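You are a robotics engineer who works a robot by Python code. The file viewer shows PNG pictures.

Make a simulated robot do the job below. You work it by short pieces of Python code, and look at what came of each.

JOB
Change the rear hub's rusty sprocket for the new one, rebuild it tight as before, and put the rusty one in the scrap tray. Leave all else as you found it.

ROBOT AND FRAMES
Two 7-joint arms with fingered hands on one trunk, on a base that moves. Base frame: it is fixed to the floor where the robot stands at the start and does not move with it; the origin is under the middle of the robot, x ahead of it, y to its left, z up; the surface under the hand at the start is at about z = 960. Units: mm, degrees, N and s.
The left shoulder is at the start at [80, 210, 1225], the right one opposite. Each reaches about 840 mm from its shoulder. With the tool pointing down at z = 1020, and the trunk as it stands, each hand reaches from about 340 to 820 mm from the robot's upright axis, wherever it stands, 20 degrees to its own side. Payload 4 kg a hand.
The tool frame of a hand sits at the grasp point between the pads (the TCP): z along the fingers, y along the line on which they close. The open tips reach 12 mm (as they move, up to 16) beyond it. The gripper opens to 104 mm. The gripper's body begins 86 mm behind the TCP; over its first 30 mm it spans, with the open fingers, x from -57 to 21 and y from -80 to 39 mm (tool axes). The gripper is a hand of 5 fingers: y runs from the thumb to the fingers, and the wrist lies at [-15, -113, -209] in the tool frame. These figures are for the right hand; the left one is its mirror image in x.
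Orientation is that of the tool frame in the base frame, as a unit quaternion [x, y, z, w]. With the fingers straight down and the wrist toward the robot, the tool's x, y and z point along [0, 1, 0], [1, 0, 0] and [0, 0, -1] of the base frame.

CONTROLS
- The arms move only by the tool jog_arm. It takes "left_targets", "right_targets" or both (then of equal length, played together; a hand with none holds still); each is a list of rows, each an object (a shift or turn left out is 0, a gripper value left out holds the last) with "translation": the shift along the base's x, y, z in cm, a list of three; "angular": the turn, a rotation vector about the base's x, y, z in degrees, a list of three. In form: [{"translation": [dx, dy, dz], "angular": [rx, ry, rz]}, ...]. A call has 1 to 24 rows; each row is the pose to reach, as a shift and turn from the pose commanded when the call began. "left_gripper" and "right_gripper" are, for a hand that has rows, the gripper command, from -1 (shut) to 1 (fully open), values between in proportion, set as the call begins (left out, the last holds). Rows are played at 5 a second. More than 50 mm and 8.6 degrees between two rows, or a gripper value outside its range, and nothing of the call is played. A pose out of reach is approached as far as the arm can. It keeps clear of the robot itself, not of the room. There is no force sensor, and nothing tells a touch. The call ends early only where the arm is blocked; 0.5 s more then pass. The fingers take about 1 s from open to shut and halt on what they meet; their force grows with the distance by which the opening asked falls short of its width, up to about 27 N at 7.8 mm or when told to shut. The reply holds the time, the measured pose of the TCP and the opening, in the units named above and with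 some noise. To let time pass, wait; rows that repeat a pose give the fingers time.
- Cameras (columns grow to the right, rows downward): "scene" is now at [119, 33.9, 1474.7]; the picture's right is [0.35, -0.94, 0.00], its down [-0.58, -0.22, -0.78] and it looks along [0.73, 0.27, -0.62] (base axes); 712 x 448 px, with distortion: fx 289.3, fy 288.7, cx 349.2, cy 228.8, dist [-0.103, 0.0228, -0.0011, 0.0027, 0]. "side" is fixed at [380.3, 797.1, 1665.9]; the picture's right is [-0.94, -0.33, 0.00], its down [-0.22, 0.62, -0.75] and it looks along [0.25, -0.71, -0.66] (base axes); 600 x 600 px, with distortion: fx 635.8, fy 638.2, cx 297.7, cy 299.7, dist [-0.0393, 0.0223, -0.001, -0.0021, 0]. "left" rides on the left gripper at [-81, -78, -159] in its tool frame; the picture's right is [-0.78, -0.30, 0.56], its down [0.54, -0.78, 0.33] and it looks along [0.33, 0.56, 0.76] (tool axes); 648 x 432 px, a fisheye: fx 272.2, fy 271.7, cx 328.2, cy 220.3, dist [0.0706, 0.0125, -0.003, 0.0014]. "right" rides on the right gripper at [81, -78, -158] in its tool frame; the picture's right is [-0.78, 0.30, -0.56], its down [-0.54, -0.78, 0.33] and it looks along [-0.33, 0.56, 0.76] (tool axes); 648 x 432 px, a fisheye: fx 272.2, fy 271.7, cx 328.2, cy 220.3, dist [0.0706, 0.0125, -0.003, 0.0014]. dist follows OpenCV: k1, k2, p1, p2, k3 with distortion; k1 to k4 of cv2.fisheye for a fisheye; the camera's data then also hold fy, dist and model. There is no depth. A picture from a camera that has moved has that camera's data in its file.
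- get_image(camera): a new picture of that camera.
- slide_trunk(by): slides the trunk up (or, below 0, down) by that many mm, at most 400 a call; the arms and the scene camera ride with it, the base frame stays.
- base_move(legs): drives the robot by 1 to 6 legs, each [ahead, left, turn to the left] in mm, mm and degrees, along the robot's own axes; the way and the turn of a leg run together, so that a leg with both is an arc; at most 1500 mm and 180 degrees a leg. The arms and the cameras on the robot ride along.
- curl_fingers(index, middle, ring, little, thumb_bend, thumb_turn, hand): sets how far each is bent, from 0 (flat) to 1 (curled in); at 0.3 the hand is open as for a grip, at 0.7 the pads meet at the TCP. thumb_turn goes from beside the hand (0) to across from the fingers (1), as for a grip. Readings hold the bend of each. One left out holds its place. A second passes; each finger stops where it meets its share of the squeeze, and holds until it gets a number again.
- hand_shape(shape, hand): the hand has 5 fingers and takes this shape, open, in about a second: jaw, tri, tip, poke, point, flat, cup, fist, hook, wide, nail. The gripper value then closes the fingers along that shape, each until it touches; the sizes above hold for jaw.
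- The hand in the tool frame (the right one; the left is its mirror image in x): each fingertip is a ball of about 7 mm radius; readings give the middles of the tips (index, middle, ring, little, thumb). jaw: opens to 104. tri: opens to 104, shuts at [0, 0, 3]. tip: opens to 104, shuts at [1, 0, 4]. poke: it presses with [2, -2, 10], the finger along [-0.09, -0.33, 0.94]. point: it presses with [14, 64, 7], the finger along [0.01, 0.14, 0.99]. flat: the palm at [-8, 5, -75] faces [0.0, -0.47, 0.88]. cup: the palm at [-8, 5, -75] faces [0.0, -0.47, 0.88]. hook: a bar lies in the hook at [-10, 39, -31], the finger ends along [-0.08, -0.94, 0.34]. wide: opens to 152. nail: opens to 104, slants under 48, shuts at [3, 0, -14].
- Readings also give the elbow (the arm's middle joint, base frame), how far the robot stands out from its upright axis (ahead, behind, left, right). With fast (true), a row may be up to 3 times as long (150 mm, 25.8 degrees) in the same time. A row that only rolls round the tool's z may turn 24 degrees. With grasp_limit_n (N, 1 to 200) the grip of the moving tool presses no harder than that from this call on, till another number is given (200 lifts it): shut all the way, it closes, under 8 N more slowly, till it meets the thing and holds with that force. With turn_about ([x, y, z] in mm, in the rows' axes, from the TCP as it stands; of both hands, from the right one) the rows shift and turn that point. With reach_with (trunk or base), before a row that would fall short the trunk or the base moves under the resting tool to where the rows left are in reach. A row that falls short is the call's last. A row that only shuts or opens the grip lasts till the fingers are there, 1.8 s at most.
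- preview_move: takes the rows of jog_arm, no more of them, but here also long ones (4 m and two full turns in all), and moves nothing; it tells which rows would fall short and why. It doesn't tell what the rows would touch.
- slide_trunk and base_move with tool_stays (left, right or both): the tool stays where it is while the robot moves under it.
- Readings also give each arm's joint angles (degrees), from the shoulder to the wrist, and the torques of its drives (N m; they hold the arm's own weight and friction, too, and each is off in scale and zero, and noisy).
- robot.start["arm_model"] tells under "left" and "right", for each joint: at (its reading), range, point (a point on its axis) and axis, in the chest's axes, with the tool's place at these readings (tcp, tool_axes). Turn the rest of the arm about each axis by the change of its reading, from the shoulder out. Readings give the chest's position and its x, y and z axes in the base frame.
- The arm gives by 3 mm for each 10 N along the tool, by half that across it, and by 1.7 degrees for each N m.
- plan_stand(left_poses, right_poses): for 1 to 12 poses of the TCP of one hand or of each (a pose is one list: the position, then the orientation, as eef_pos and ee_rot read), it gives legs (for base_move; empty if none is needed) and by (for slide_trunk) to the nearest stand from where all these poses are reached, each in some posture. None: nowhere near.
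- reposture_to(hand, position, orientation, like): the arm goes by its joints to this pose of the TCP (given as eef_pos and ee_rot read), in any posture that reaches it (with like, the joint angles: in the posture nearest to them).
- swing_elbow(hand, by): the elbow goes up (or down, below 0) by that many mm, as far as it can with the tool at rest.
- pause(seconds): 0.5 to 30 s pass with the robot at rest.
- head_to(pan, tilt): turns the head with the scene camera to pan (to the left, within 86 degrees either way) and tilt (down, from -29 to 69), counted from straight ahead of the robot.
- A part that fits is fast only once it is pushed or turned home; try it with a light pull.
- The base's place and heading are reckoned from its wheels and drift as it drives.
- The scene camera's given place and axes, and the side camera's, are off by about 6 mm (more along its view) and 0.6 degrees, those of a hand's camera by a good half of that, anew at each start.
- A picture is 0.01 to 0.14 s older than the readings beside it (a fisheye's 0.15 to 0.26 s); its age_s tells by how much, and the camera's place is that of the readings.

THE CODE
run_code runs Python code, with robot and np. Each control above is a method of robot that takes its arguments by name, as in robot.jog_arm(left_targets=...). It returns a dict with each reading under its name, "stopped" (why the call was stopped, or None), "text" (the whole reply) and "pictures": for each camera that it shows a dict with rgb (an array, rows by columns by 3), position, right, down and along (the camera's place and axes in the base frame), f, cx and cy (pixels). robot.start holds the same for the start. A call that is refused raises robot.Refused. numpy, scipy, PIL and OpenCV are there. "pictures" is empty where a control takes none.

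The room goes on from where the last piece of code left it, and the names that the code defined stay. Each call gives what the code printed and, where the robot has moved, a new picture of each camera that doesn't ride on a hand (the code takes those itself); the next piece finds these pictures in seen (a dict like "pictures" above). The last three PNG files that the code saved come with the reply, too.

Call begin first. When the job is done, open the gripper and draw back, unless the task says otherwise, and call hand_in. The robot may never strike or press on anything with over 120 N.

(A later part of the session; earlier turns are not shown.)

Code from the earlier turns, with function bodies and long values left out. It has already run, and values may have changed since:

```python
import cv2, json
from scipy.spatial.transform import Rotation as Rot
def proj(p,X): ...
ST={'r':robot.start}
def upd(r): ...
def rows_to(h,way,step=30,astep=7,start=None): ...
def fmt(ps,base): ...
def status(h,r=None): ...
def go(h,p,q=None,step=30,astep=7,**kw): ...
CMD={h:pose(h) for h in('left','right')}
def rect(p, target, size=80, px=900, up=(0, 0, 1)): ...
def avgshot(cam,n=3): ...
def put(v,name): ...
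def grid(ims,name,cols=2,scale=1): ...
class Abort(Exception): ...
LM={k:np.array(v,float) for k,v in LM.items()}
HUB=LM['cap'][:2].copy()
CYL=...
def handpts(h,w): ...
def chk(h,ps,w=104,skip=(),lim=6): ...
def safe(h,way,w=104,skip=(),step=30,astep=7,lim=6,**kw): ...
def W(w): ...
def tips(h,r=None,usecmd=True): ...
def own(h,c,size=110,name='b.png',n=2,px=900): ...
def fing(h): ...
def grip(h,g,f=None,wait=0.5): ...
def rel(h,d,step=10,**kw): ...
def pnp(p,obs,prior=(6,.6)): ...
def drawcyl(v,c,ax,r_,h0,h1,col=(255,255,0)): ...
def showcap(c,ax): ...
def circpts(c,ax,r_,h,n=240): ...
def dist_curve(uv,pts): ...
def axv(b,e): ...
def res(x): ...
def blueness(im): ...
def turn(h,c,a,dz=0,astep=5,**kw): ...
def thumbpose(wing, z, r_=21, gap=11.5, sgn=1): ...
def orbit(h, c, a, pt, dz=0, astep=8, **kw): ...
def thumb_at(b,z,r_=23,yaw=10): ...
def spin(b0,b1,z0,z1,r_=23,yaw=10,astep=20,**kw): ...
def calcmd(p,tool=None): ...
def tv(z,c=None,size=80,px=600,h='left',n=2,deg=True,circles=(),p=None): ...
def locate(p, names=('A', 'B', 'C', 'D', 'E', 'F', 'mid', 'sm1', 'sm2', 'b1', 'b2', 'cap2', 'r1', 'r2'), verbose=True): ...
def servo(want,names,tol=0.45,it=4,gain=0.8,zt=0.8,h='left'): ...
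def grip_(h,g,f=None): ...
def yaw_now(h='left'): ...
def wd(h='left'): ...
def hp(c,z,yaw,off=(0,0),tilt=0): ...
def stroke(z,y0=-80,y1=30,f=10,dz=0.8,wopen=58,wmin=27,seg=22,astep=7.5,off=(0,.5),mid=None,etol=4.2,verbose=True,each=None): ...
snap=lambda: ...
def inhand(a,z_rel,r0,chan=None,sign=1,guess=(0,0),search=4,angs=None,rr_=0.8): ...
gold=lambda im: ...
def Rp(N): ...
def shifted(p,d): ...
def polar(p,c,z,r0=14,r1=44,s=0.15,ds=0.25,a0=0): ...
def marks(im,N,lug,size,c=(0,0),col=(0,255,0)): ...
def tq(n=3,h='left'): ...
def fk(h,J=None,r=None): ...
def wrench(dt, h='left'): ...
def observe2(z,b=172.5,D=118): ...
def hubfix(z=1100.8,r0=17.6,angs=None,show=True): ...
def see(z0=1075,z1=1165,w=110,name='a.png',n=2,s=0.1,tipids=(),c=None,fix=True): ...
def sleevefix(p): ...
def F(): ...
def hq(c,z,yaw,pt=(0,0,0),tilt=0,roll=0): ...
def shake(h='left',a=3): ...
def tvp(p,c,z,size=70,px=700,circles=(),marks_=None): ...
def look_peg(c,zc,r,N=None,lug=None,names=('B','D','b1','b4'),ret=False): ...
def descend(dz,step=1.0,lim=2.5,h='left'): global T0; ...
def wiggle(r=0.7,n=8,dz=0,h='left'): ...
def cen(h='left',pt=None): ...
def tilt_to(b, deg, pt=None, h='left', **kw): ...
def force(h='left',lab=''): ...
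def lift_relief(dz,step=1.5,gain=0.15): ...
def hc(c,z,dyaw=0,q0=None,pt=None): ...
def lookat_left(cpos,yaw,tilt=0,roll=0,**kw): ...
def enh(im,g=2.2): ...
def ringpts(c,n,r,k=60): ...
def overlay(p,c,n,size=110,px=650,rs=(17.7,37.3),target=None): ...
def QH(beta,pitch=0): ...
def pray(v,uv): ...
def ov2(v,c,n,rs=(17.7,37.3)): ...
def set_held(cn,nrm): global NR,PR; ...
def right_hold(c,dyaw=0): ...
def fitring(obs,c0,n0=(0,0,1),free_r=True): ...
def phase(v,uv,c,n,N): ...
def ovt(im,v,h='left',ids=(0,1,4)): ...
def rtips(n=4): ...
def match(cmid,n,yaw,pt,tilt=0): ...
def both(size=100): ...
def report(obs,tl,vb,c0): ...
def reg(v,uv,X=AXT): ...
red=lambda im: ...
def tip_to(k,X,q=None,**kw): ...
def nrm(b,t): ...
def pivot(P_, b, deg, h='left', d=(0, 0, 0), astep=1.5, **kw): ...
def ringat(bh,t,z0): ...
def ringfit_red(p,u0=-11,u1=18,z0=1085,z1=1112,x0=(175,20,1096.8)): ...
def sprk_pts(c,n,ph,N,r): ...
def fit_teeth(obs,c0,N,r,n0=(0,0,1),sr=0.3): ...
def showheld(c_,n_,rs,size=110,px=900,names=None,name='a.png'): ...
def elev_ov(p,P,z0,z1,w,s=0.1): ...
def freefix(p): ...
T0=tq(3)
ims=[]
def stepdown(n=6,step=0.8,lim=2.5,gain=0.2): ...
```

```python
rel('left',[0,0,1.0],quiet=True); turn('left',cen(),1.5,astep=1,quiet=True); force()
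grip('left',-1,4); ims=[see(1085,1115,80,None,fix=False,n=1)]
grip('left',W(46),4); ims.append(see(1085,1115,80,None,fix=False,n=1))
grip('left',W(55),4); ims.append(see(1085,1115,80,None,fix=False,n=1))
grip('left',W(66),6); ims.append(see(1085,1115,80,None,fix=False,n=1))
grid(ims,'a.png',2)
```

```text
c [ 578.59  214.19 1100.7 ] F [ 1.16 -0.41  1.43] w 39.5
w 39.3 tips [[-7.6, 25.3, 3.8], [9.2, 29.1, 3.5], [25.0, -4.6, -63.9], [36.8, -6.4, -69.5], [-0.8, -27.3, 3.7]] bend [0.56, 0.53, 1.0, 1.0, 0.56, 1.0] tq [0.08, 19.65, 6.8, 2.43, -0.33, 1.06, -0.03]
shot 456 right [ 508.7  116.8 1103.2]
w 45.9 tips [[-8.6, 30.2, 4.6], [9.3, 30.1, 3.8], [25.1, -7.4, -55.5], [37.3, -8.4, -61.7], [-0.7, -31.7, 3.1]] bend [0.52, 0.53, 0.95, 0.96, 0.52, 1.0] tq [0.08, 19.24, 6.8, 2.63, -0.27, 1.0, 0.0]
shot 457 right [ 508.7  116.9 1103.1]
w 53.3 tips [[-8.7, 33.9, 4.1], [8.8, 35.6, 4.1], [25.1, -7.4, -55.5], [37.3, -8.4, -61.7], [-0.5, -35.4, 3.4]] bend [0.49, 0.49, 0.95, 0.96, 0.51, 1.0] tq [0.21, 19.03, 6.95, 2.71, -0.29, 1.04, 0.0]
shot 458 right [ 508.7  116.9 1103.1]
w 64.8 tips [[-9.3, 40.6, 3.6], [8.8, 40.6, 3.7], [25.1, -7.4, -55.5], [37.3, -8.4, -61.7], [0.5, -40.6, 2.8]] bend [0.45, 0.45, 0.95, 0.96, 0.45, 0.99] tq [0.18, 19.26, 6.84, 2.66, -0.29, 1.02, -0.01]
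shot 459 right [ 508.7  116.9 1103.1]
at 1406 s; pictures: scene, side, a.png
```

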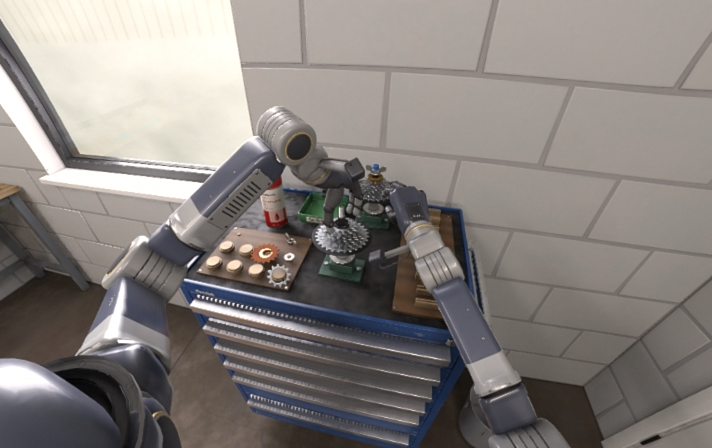

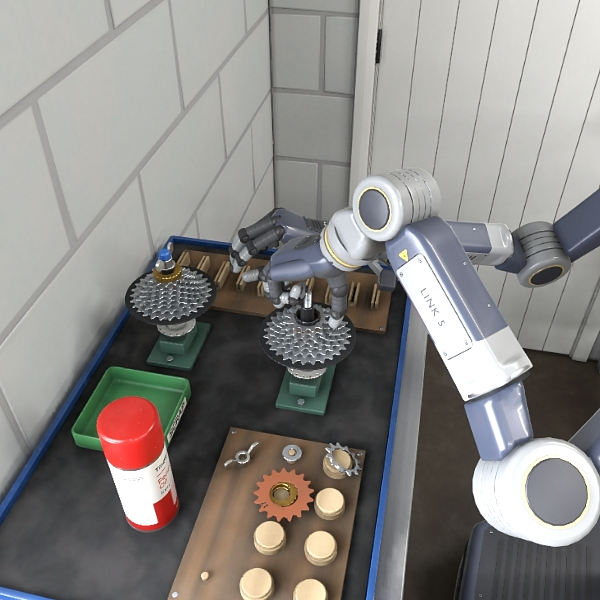

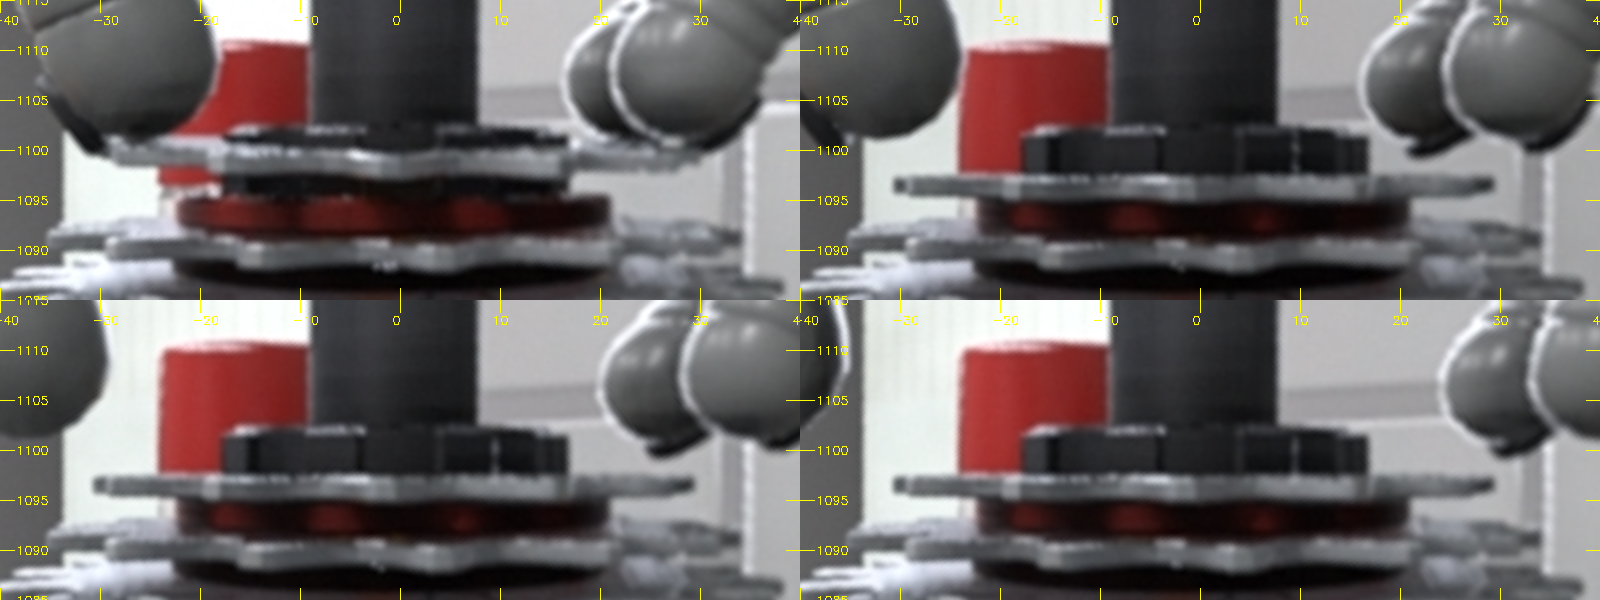

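```python
rel('left',[0,0,15],step=5,quiet=True); go('left',*hp(HUB,1170,-14),step=10,astep=3,quiet=True)
PA=LM['A'][:2]
safe('left',[hp(HUB,1180,-14),hp((480,350),1180,-30),hp(PA,1100,-37.5),hp(PA,1025,-37.5)],w=66,quiet=True)
NM=('B','C','D','E','b2','sm2','b1','b4')
upd(robot.pause(seconds=0.5)); a1=avgshot('left',3); q1,t1=locate(a1,NM)
safe('left',[hp(PA,1025,0),hp(PA,1025,33)],w=66,quiet=True)
upd(robot.pause(seconds=0.5)); a2=avgshot('left',3); q2,t2=locate(a2,NM)
c=np.r_[490,333,983]; v1=rect(q1,c,80,750); v2=rect(q2,c,80,750); put(np.hstack([v1['rgb'],v2['rgb']]),'a.png')
status('left')
```

```text
shot 460 left [ 380.4  322.2 1181.6]
tcp [ 492.16  338.23 1023.19] minus cmd [-1.58  0.59 -1.81] rot [0.09 0.19 0.12] {'B': np.float64(1.6), 'C': np.float64(0.2), 'E': np.float64(0.3), 'b2': np.float64(0.8), 'sm2': np.float64(0.1), 'b1': np.float64(0.1)}
shot 461 left [ 472.6  229.1 1183.8]
tcp [ 492.59  338.94 1024.76] minus cmd [-1.16  1.3  -0.24] rot [-0.11  0.06  0.11] {'B': np.float64(0.3), 'C': np.float64(5.0), 'D': np.float64(3.2), 'E': np.float64(0.4), 'b2': np.float64(1.0), 'sm2': np.float64(4.8), 'b1': np.float64(0.7), 'b4': np.float64(6.6)}
left t 1415.9 pos [ 493.   339.5 1023.4] err [-0.74  1.86 -1.6 ] aerr [-0.26  0.01 -0.13] w 64.9 J [59.7, 60.2, -61.1, 108.7, 31.4, -104.1, 52.1] stopped None
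at 1416 s; pictures: scene, side, a.png
```

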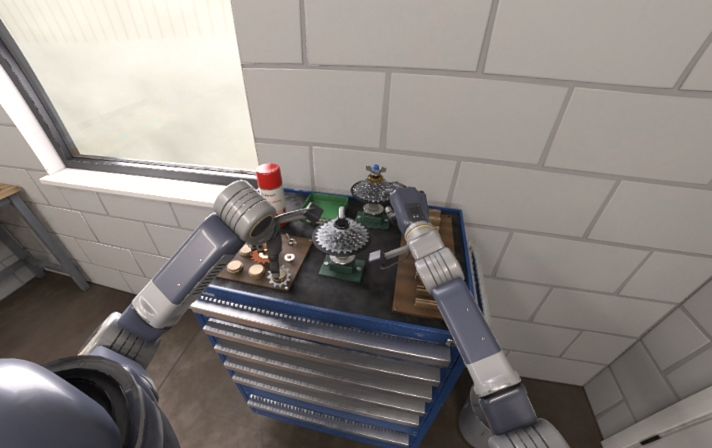

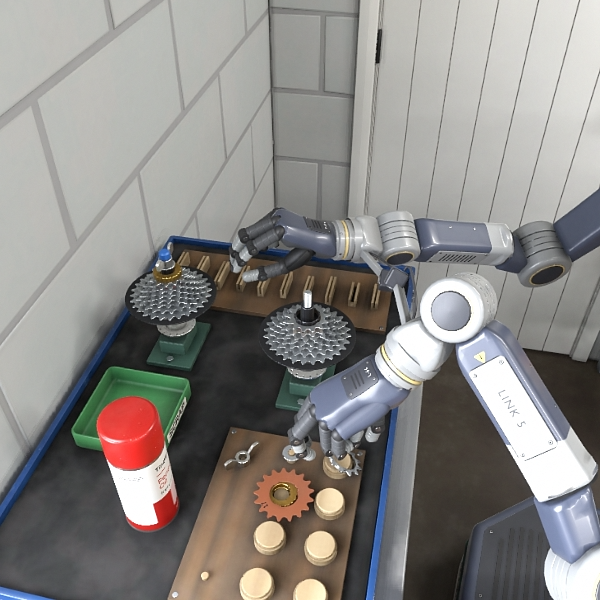

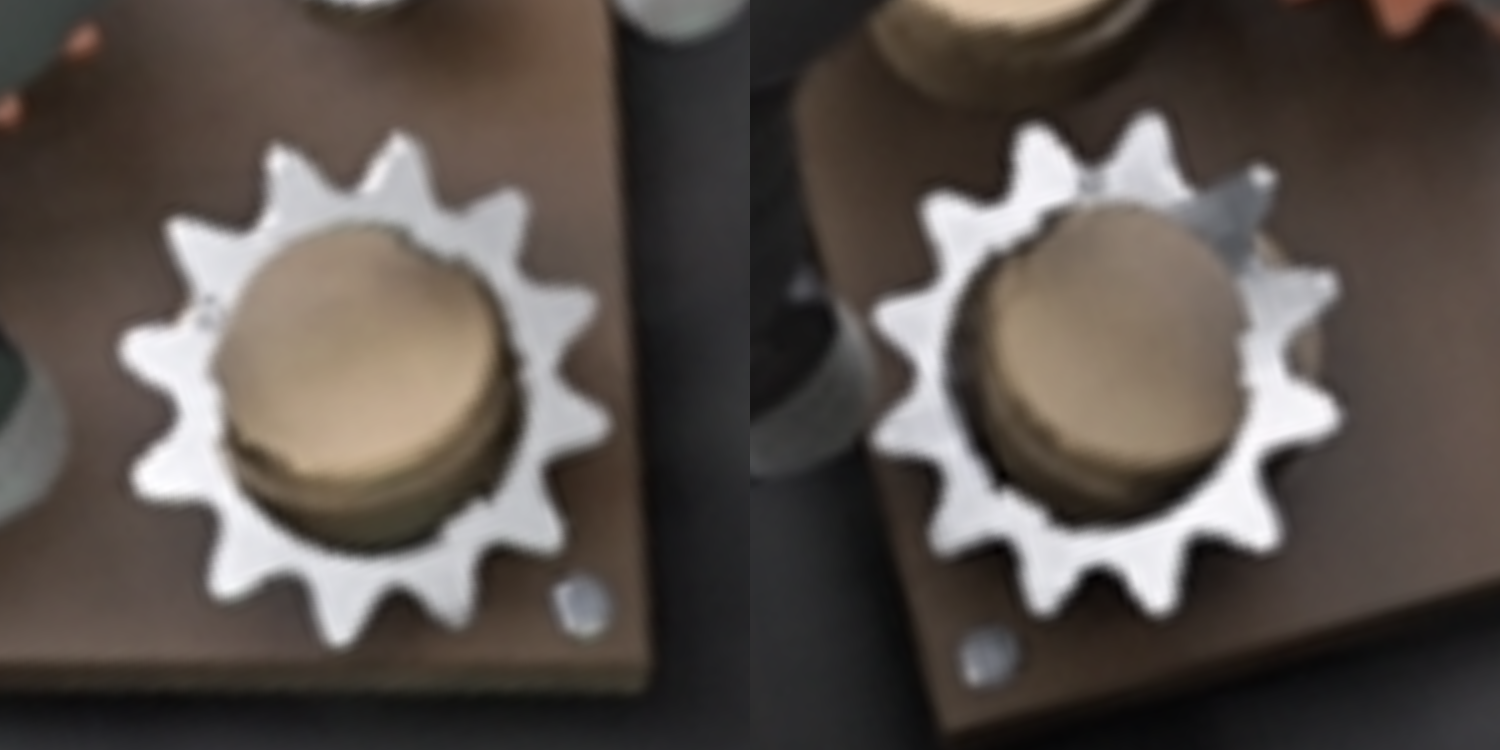

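```python
u1=[(275,146),(401,133),(521,191),(594,294),(610,427),(562,548),(462,627),(337,650),(216,599),(133,485),(121,350),(170,220)]
u2=np.array([(1030,123),(1152,113),(1268,168),(1337,283),(1342,420),(1277,547),(1163,615),(1042,614),(938,553),(873,440),(875,312),(927,197)])-[750,0]
c1,n1,ph1=fit_teeth([(v1,u1),(v2,u2)],np.r_[490,334,983],12,27.3,n0=nrm(225,25))
fit_teeth([(v1,u1)],np.r_[490,334,983],12,27.3,sr=.02,n0=nrm(225,25)); fit_teeth([(v2,u2)],np.r_[490,334,983],12,27.3,sr=.02,n0=nrm(225,25))
print('gaps',np.round((ph1+15+30*np.arange(12))%360,1))
P=sprk_pts(c1,n1,ph1,12,27.3); print(P[:,2].round(1))
def bear_on(v,uv,c,n):
    d=pray(v,np.array(uv,float)); o=v['position']; t=((c-o)@n)/(d@n); X=o+t[:,None]*d-c
    ax=np.cross([0,0,1],n); s=np.linalg.norm(ax); R=Rot.from_rotvec(ax/s*np.arcsin(s)); X=R.inv().apply(X); return np.degrees(np.arctan2(X[:,1],X[:,0]))%360,np.hypot(X[:,0],X[:,1])
print(bear_on(v1,[(405,240),(450,268),(480,500),(445,535),(215,380),(225,425),(207,312)],c1+n1,n1)); print(bear_on(v2,[(255,488),(300,525),(492,335),(495,385),(342,182)],c1+n1,n1))
```

```text
c [486.97 333.05 985.68] tilt 31.4 low side 220 tooth phase 3.6 dr -0.10 rms 0.23
c [486.88 332.9  985.64] tilt 30.9 low side 224 tooth phase 3.9 dr -0.00 rms 0.19
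c [487.08 333.31 985.49] tilt 31.9 low side 219 tooth phase 3.3 dr -0.00 rms 0.16
gaps [ 18.6  48.6  78.6 108.6 138.6 168.6 198.6 228.6 258.6 288.6 318.6 348.6]
[997.  999.8 998.8 994.2 987.4 980.1 974.3 971.6 972.6 977.2 984.  991.3]
(array([358.75, 337.65, 236.4 , 218.57,  99.37, 115.64,  78.31]), array([15.88, 15.24, 16.76, 17.42, 16.82, 16.24, 19.21]))
(array([219.19, 240.98, 356.76, 339.08,  77.23]), array([16.25, 17.41, 16.6 , 16.82, 19.39]))
at 1416 s; pictures: none, as the robot has not moved
```

```python
PT0=np.array([0.5,-1.5,7.8])
for yw in (-41.4,-11.4,-71.4):
    pw,qw=match(c1,n1,yw,PT0)
    way=[hp(PA,1040,0),hp(PA,1040,yw),(pw+n1*30,qw),(pw,qw)]
    print(yw,robot.preview_move(left_targets=fmt(rows_to('left',way,60,25),CMD['left']))['text'][:420])
    print({k:round(float(x),1) for k,x in chk('left',[(pw,qw)],64,skip=('s1','pegA'),lim=-99).items() if x<40}, (pw+qw.apply(handpts('left',64)[:,:3]))[:,2].min())
```

```text
-41.4 every row is in reach
left fingertips at the last pose, as now bent (base frame): [[510.0, 297.0, 986.0], [520.0, 309.0, 995.0], [471.0, 331.0, 1051.0], [474.0, 338.0, 1062.0], [455.0, 358.0, 985.0]]
{'hub0': 23.0, 'pegB': 22.5, 'pegstep': 36.1, 'washer': 31.3} 986.7636002925109
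-11.4 every row is in reach
left fingertips at the last pose, as now bent (base frame): [[522.0, 312.0, 997.0], [524.0, 329.0, 1005.0], [459.0, 335.0, 1047.0], [457.0, 344.0, 1057.0], [449.0, 341.0, 976.0]]
{'hub0': 23.5, 'pegB': 39.0, 'pegstep': 27.4, 'washer': 24.0, 'rusty': 36.1} 977.5284229266694
-71.4 every row is in reach
left fingertips at the last pose, as now bent (base frame): [[492.0, 292.0, 975.0], [507.0, 296.0, 984.0], [480.0, 322.0, 1052.0], [487.0, 324.0, 1063.0], [470.0, 367.0, 996.0]]
{'hub0': 7.7, 'hub1': 27.7, 'pegB': 11.8, 'rusty': 39.2} 977.3468135975473
at 1416 s; pictures: scene, side
```

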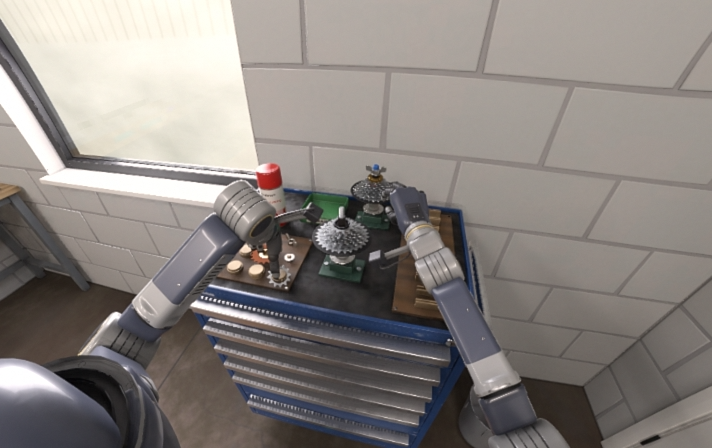

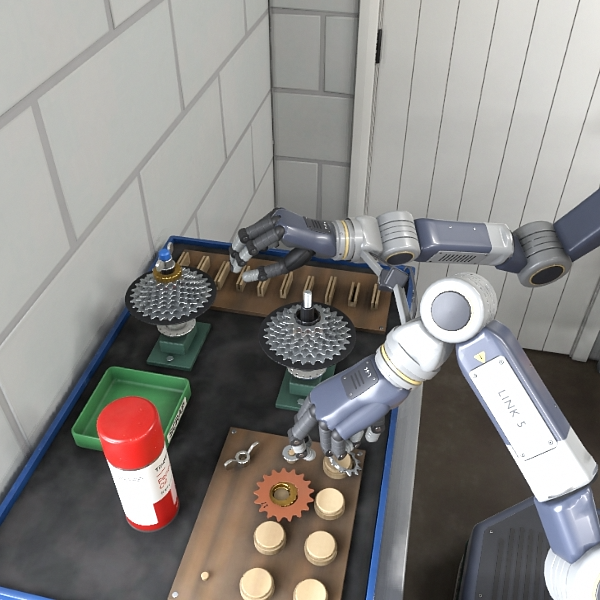

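```python
pw,qw=match(c1,n1,-41.4,PT0); OFF=np.array([1.5,-0.6,1.2])
grip_('left',W(63),6)
safe('left',[hp(PA,1035,0),hp(PA,1035,-41.4),(pw+n1*30+OFF+[0,0,8],qw),(pw+n1*14+OFF,qw)],w=63,skip=('s1','pegA'),astep=5,step=12,quiet=True)
status('left'); upd(robot.pause(seconds=0.5)); a=avgshot('left',3); q_,t=locate(a,NM)
v=rect(calcmd(a),c1+OFF,90,900); im=v['rgb'].copy()
for uv in proj(v,sprk_pts(c1+OFF,n1,ph1,12,27.3)): cv2.circle(im,tuple(np.round(uv).astype(int)),2,(0,255,0),-1)
put(ovt(im,v),'a.png')
```

```text
left t 1422.9 pos [ 481.3  324.3 1003.8] err [ 0.63  0.55 -1.55] aerr [-0.22 -0.17  0.03] w 62.5 J [81.8, 46.5, -68.7, 118.0, 49.3, -73.2, -36.4] stopped None
shot 462 left [ 314.7  271.  1091.4]
tcp [ 480.8   324.24 1005.19] minus cmd [ 0.13  0.49 -0.16] rot [-0.21 -0.29  0.04] {'B': np.float64(0.8), 'C': np.float64(0.3), 'E': np.float64(0.3), 'b2': np.float64(1.4), 'sm2': np.float64(0.4), 'b1': np.float64(0.2)}
at 1423 s; pictures: scene, side, a.png
```

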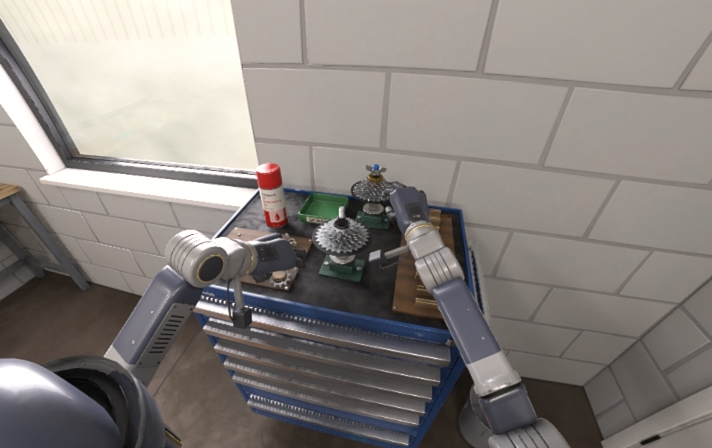

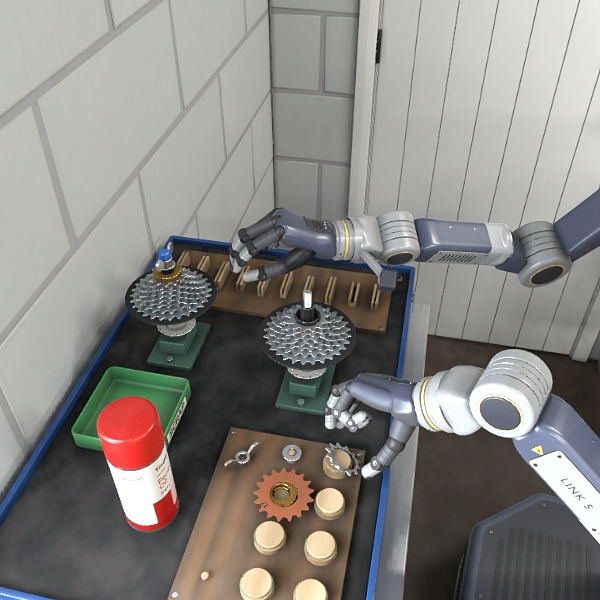

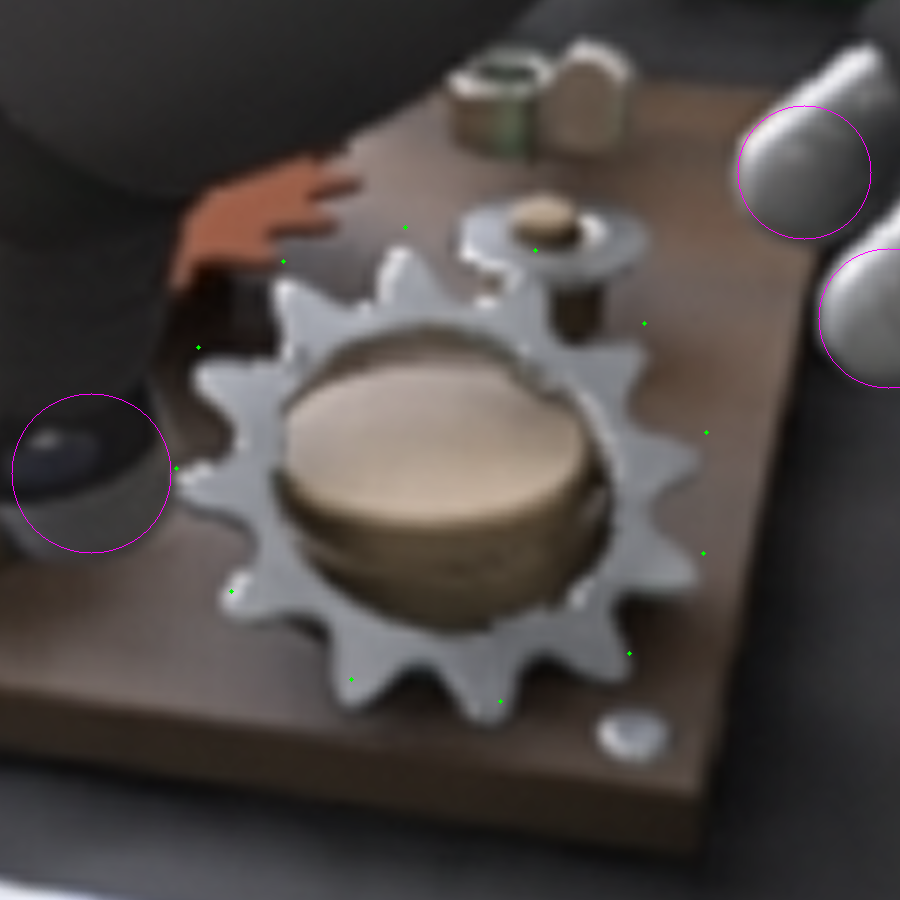

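```python
u3=[(282,280),(400,248),(528,275),(643,347),(700,458),(697,580),(623,678),(490,724),(350,708),(224,610),(178,487),(197,372)]
cc_,nn_,pp_=fit_teeth([(v,u3)],c1,12,27.2,sr=.02,n0=n1)
vw=dict(v); vw['position']=v['position']+(t-CMD['left'][0])
c1b,n1b,ph1b=fit_teeth([(v1,u1),(v2,u2),(vw,u3)],c1,12,27.3,n0=n1)
pw,qw=match(c1b,n1b,ph1b+15+120-180,PT0); print(pw)
go('left',pw+n1b*7+(CMD['left'][0]-t),qw,step=2,quiet=True); T0=tq(2)
for k in range(3):
    rel('left',-n1b*2,quiet=True); f=force()
    if np.linalg.norm(f)>3: raise Abort('contact')
a,q_,t=servo(pw,('B','C','E','b2','sm2','b1'),it=3,zt=0.6)
v=rect(q_,c1b,90,900); im=v['rgb'].copy()
for uv in proj(v,sprk_pts(c1b,n1b,ph1b,12,27.3)): cv2.circle(im,tuple(np.round(uv).astype(int)),2,(0,255,0),-1)
put(im,'a.png'); force()
```

```text
c [487.57 332.53 984.64] tilt 31.8 low side 222 tooth phase 3.6 dr -0.00 rms 0.27
c [487.12 333.06 985.06] tilt 31.5 low side 222 tooth phase 3.6 dr -0.07 rms 0.32
[484.92 329.   991.55]
 c [485.67 332.1  987.94] F [ 0.2   0.15 -0.16] w 62.5
 c [486.45 332.8  986.23] F [-0.16 -0.23  0.22] w 62.5
 c [487.23 333.49 984.53] F [-0.36 -0.1   0.23] w 62.5
shot 463 left [ 318.7  273.2 1080. ]
tcp [484.37 327.63 992.71] minus cmd [-0.02 -0.54  0.15] rot [-0.02 -0.14 -0.13] {'B': np.float64(0.5), 'C': np.float64(0.2), 'E': np.float64(0.5), 'b2': np.float64(0.4), 'sm2': np.float64(0.4), 'b1': np.float64(0.1)}
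  servo err [ 0.54  1.37 -1.17]
shot 464 left [ 319.9  273.7 1078.8]
  servo err [-0.59 -0.39  0.03]
shot 465 left [ 320.3  273.1 1079. ]
  servo err [ 0.85 -0.35 -0.52]
 c [487.19 334.28 983.62] F [-0.   -0.02  0.25] w 62.5
at 1432 s; pictures: scene, side, a.png
```

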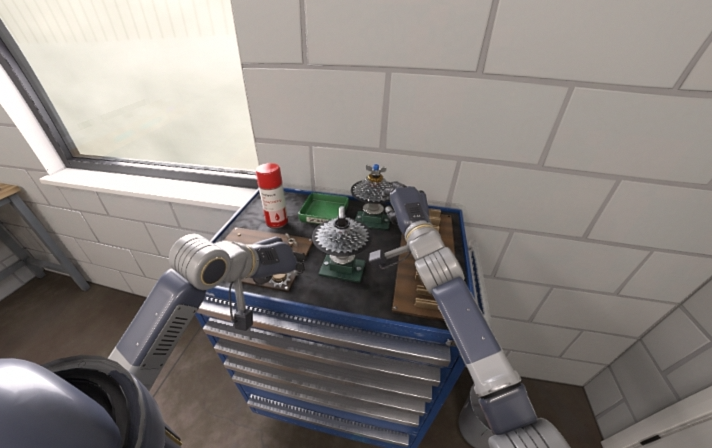

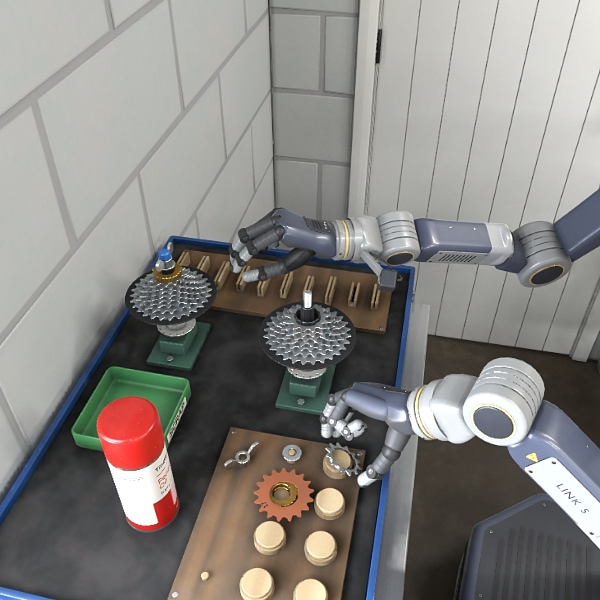

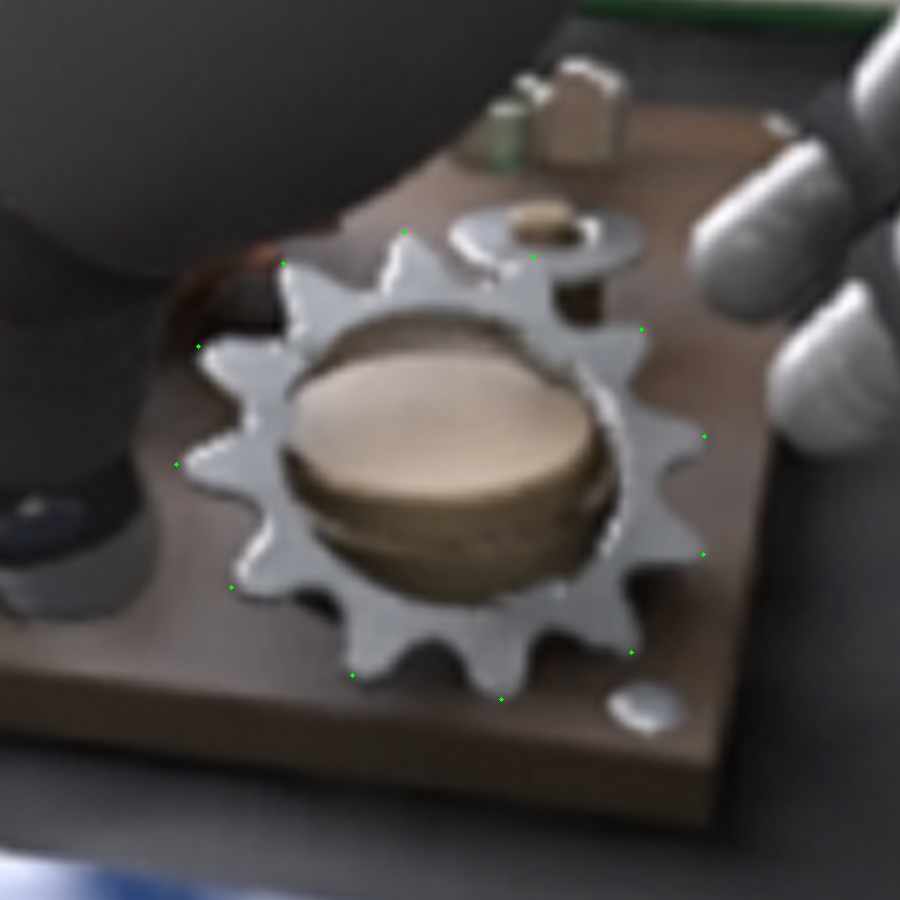

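```python
T0=tq(3)
grip('left',W(52),6); grip('left',-1,6); upd(robot.pause(seconds=1.5)); fing('left'); force()
v,t=showheld(c1b,n1b,(27.3,17.7),size=90,names=('B','C','E','b2','sm2','b1'))
```

```text
w 51.9 tips [[-9.2, 33.2, 4.3], [9.3, 32.9, 3.5], [25.1, -7.4, -55.5], [37.3, -8.4, -61.7], [0.5, -34.4, 3.3]] bend [0.5, 0.5, 0.95, 0.96, 0.5, 1.0] tq [0.29, 11.35, 5.1, 5.68, 0.0, 1.27, 0.01]
w 34.6 tips [[-8.8, 24.1, 4.2], [9.2, 27.1, 4.1], [23.8, -6.9, -59.5], [36.2, -7.0, -66.2], [0.4, -23.6, 3.6]] bend [0.57, 0.55, 0.98, 0.99, 0.57, 1.0] tq [0.98, 11.48, 5.24, 4.48, -0.61, 0.69, -0.06]
w 34.6 tips [[-8.8, 24.1, 4.2], [9.2, 27.1, 4.1], [25.1, -4.9, -65.1], [37.8, -6.0, -71.2], [0.4, -23.6, 3.6]] bend [0.57, 0.55, 1.0, 1.0, 0.57, 1.0] tq [0.87, 12.01, 5.46, 4.27, -0.64, 0.72, -0.06]
 c [487.19 334.28 983.62] F [-0.15  2.35 -1.86] w 34.6
shot 466 left [ 319.2  273.6 1079.4]
at 1439 s; pictures: scene, side, a.png
```

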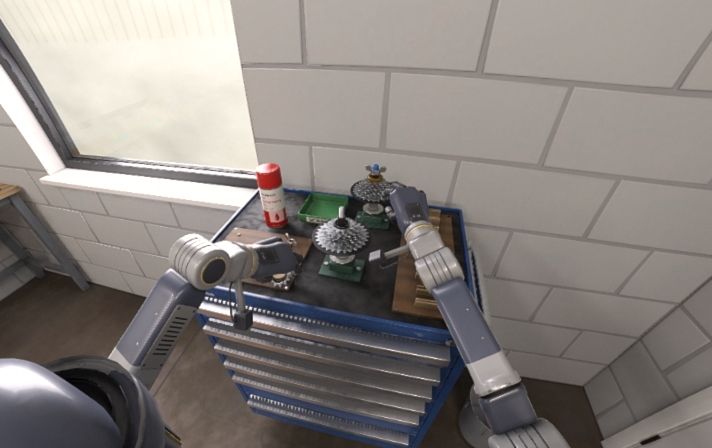

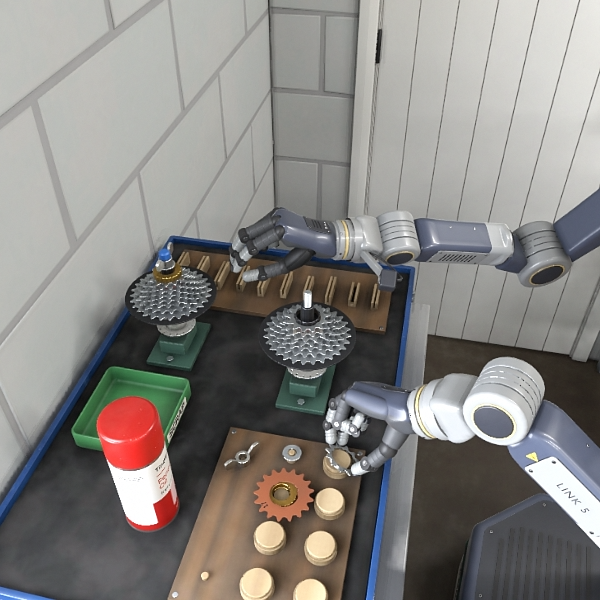

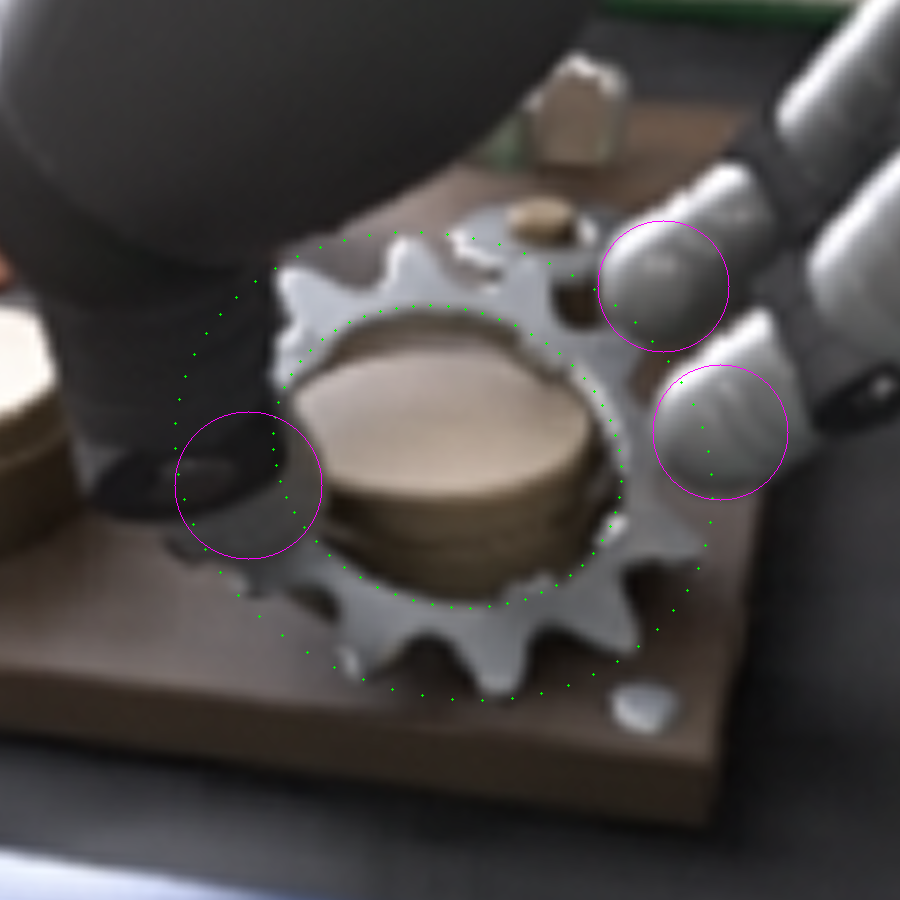

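```python
grip('left',-1,8); force()
PT=CMD['left'][1].inv().apply(c1b-t); print('PT',PT); W0=wd()
lift_relief(9,1.5)
rel('left',[0,0,12],step=3,quiet=True); fing('left')
v,t=showheld(cen(),n1b,(27.3,17.7),size=90)
```

```text
w 33.2 tips [[-9.4, 23.4, 4.4], [9.2, 27.1, 4.1], [25.1, -4.9, -65.1], [37.8, -6.0, -71.2], [0.4, -23.6, 3.6]] bend [0.57, 0.55, 1.0, 1.0, 0.58, 1.0] tq [0.77, 11.92, 5.17, 4.05, -0.64, 0.64, -0.08]
 c [487.19 334.28 983.62] F [ 0.12  2.61 -2.43] w 33.2
PT [ 0.54 -1.18  9.01]
F [ 0.12  2.61 -2.43] M [0.08 0.03 0.03]
p [484.36 328.56 993.16] F [ 1.59  2.34 -0.75] w 32.9
p [484.12 328.21 994.66] F [1.29 1.42 0.01] w 32.5
p [483.93 328.   996.16] F [-0.01  0.22  0.42] w 32.2
p [483.93 328.   997.66] F [0.19 0.08 0.31] w 32.2
p [483.93 328.   999.16] F [ 0.51  0.16 -0.05] w 32.2
p [ 483.93  328.   1000.66] F [0.09 0.25 0.06] w 32.2
w 32.2 tips [[-8.1, 21.8, 4.0], [9.2, 25.7, 3.9], [25.1, -4.9, -65.1], [37.8, -6.0, -71.2], [0.3, -25.0, 3.5]] bend [0.58, 0.55, 1.0, 1.0, 0.58, 1.0] tq [-0.09, 12.66, 5.76, 4.54, -0.16, 1.33, 0.12]
shot 467 left [ 317.3  273.4 1098.2]
at 1448 s; pictures: scene, side, a.png
```

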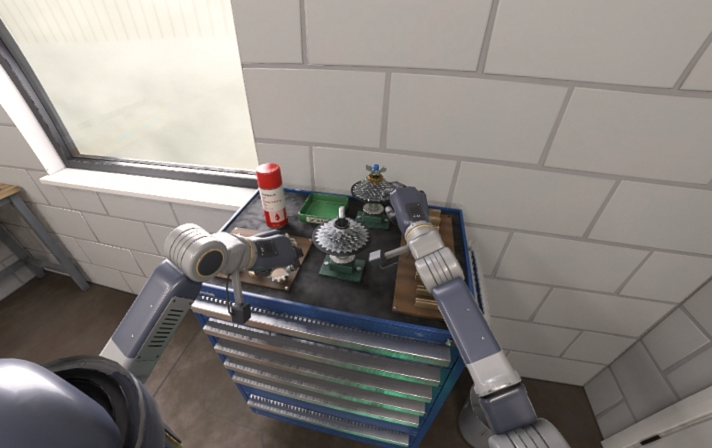

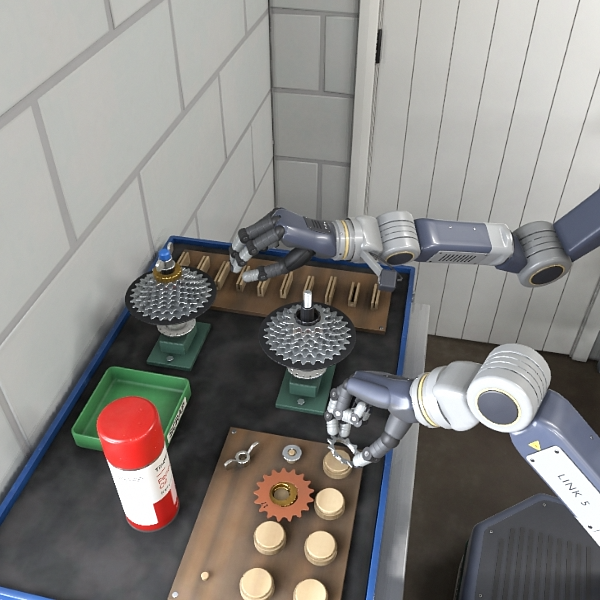

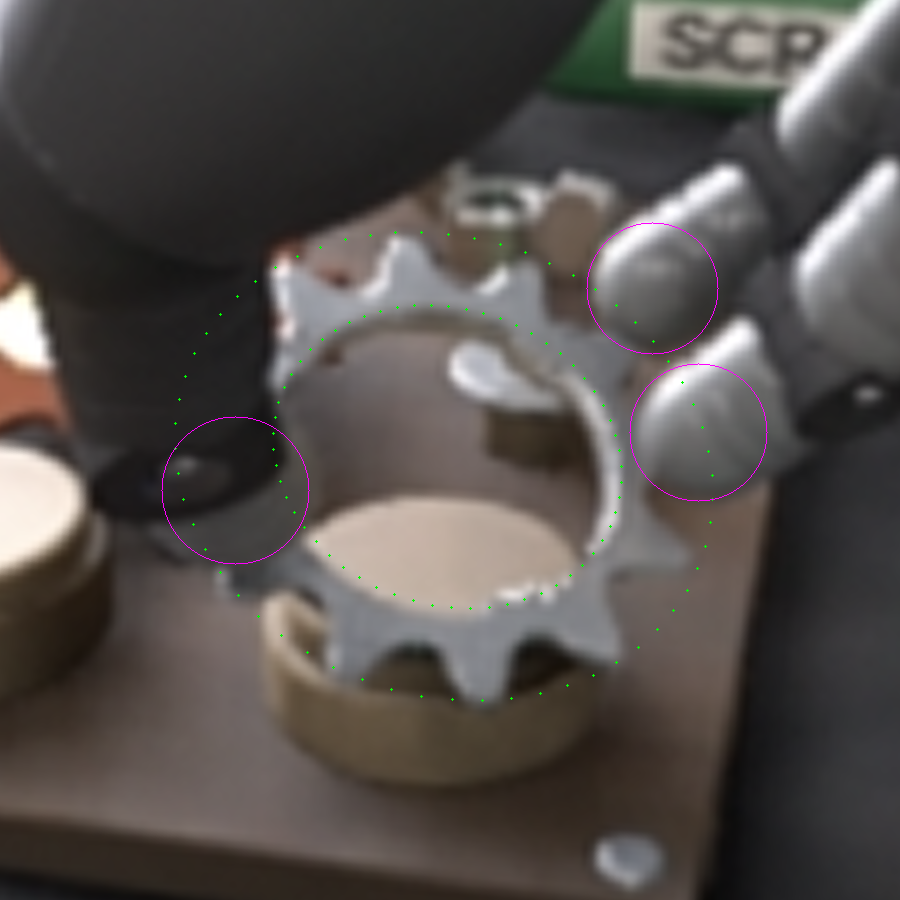

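```python
cc=cen(); go('left',*hq(cc+[8,15,0],1008,-20,PT),step=4,astep=3,quiet=True); fing('left')
upd(robot.pause(seconds=2)); fing('left')
v,t=showheld(cen(),(0,0,1),(27.3,17.7),size=80)
```

```text
w 32.2 tips [[-8.1, 21.8, 4.0], [9.2, 25.7, 3.9], [25.1, -4.9, -65.1], [37.8, -6.0, -71.2], [0.3, -25.0, 3.5]] bend [0.58, 0.55, 1.0, 1.0, 0.58, 1.0] tq [0.05, 16.77, 5.64, 4.56, 0.16, 1.13, -0.04]
w 32.2 tips [[-8.1, 21.8, 4.0], [9.2, 25.7, 3.9], [25.1, -4.9, -65.1], [37.8, -6.0, -71.2], [0.3, -25.0, 3.5]] bend [0.58, 0.55, 1.0, 1.0, 0.58, 1.0] tq [0.15, 16.61, 5.82, 4.76, 0.23, 1.06, -0.05]
shot 468 left [ 395.4  296.9 1176.7]
at 1454 s; pictures: scene, side, a.png
```

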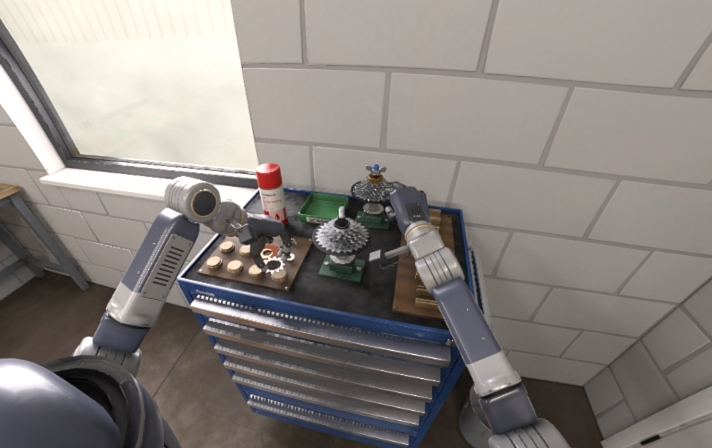

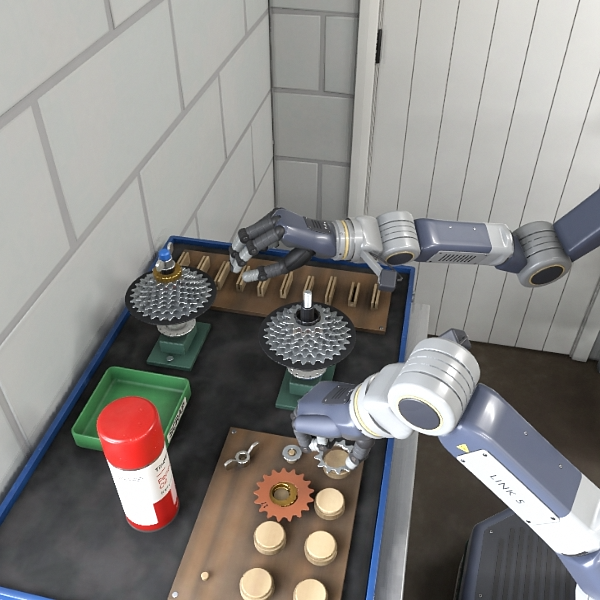

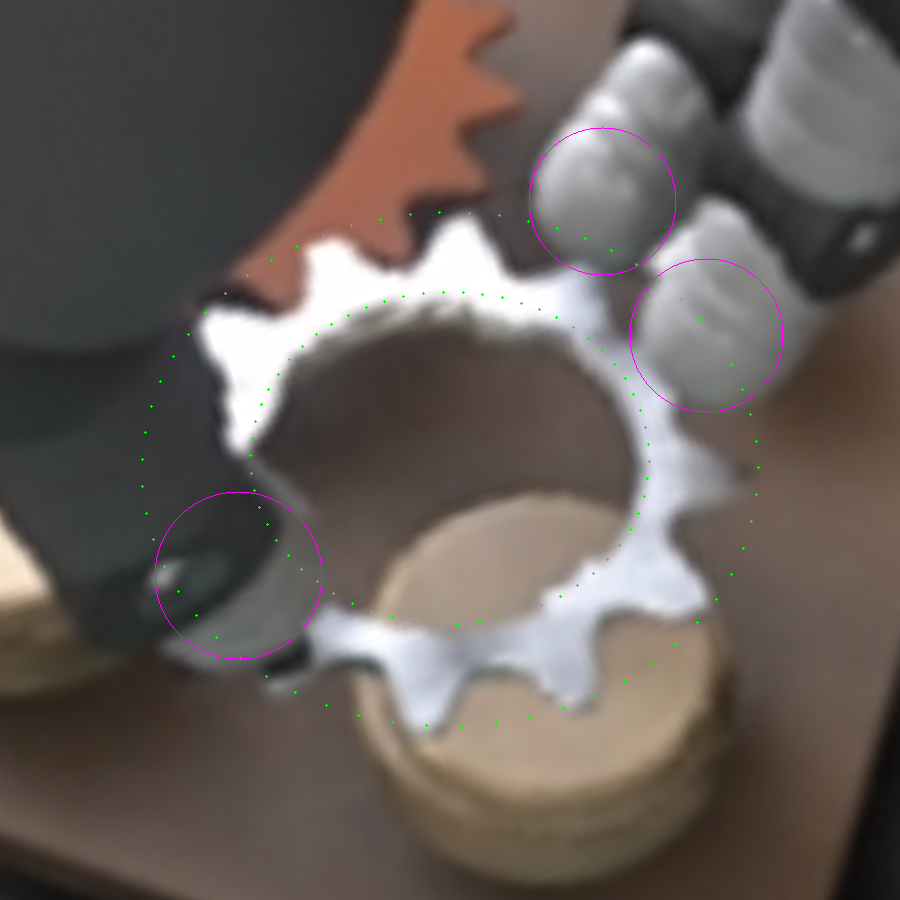

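```python
ul=[(202,315),(322,237),(465,215),(742,488),(706,608),(583,710),(428,738),(272,688)]
cl,nl,phl=fit_teeth([(v,ul)],cen(),12,27.2,sr=.02); print(cen()); gap=(phl+15-160+15)%30-15+160; print('thumb gap',gap,'lug',gap-30)
LUGREL=gap-30+20; yw=155-LUGREL; print('yaw for lug 155',yw)
PT=CMD['left'][1].inv().apply(cl-CMD['left'][0]); print(PT)
CYL.pop('s1',None); cc=cen()
way=[hq(cc,1100,-15,PT),hq((520,320),1168,0,PT),hq(HUB,1168,yw,PT)]
safe('left',way,w=50,step=15,astep=4,quiet=True)
go('left',*hq(HUB,1112,yw,PT),step=6,quiet=True); fing('left')
v,t=showheld(cen(),(0,0,1),(27.3,17.7),size=80,name='b.png')
see(1088,1123,80,'a.png',fix=False,s=0.06); status('left')
```

```text
c [ 496.44  348.47 1003.36] tilt 5.0 low side 240 tooth phase 24.6 dr -0.00 rms 0.24
[ 494.86  347.29 1008.  ]
thumb gap 159.59269202637557 lug 129.59269202637557
yaw for lug 155 5.407307973624427
[ 2.19 -0.09 13.65]
w 32.2 tips [[-8.1, 21.8, 4.0], [9.2, 25.7, 3.9], [25.1, -4.9, -65.1], [37.8, -6.0, -71.2], [0.3, -25.0, 3.5]] bend [0.58, 0.55, 1.0, 1.0, 0.58, 1.0] tq [0.46, 18.77, 6.9, 1.77, -0.65, 0.94, -0.07]
shot 469 left [ 506.1  123.2 1283.1]
shot 470 right [ 508.7  116.9 1103.1]
left t 1461.9 pos [ 577.4  212.6 1126.1] err [-0.86  0.33  0.45] aerr [ 0.25 -0.23 -0.14] w 32.2 J [38.8, 83.3, -56.3, 89.8, 52.9, -97.1, 41.3] stopped None
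at 1462 s; pictures: scene, side, b.png, a.png
```

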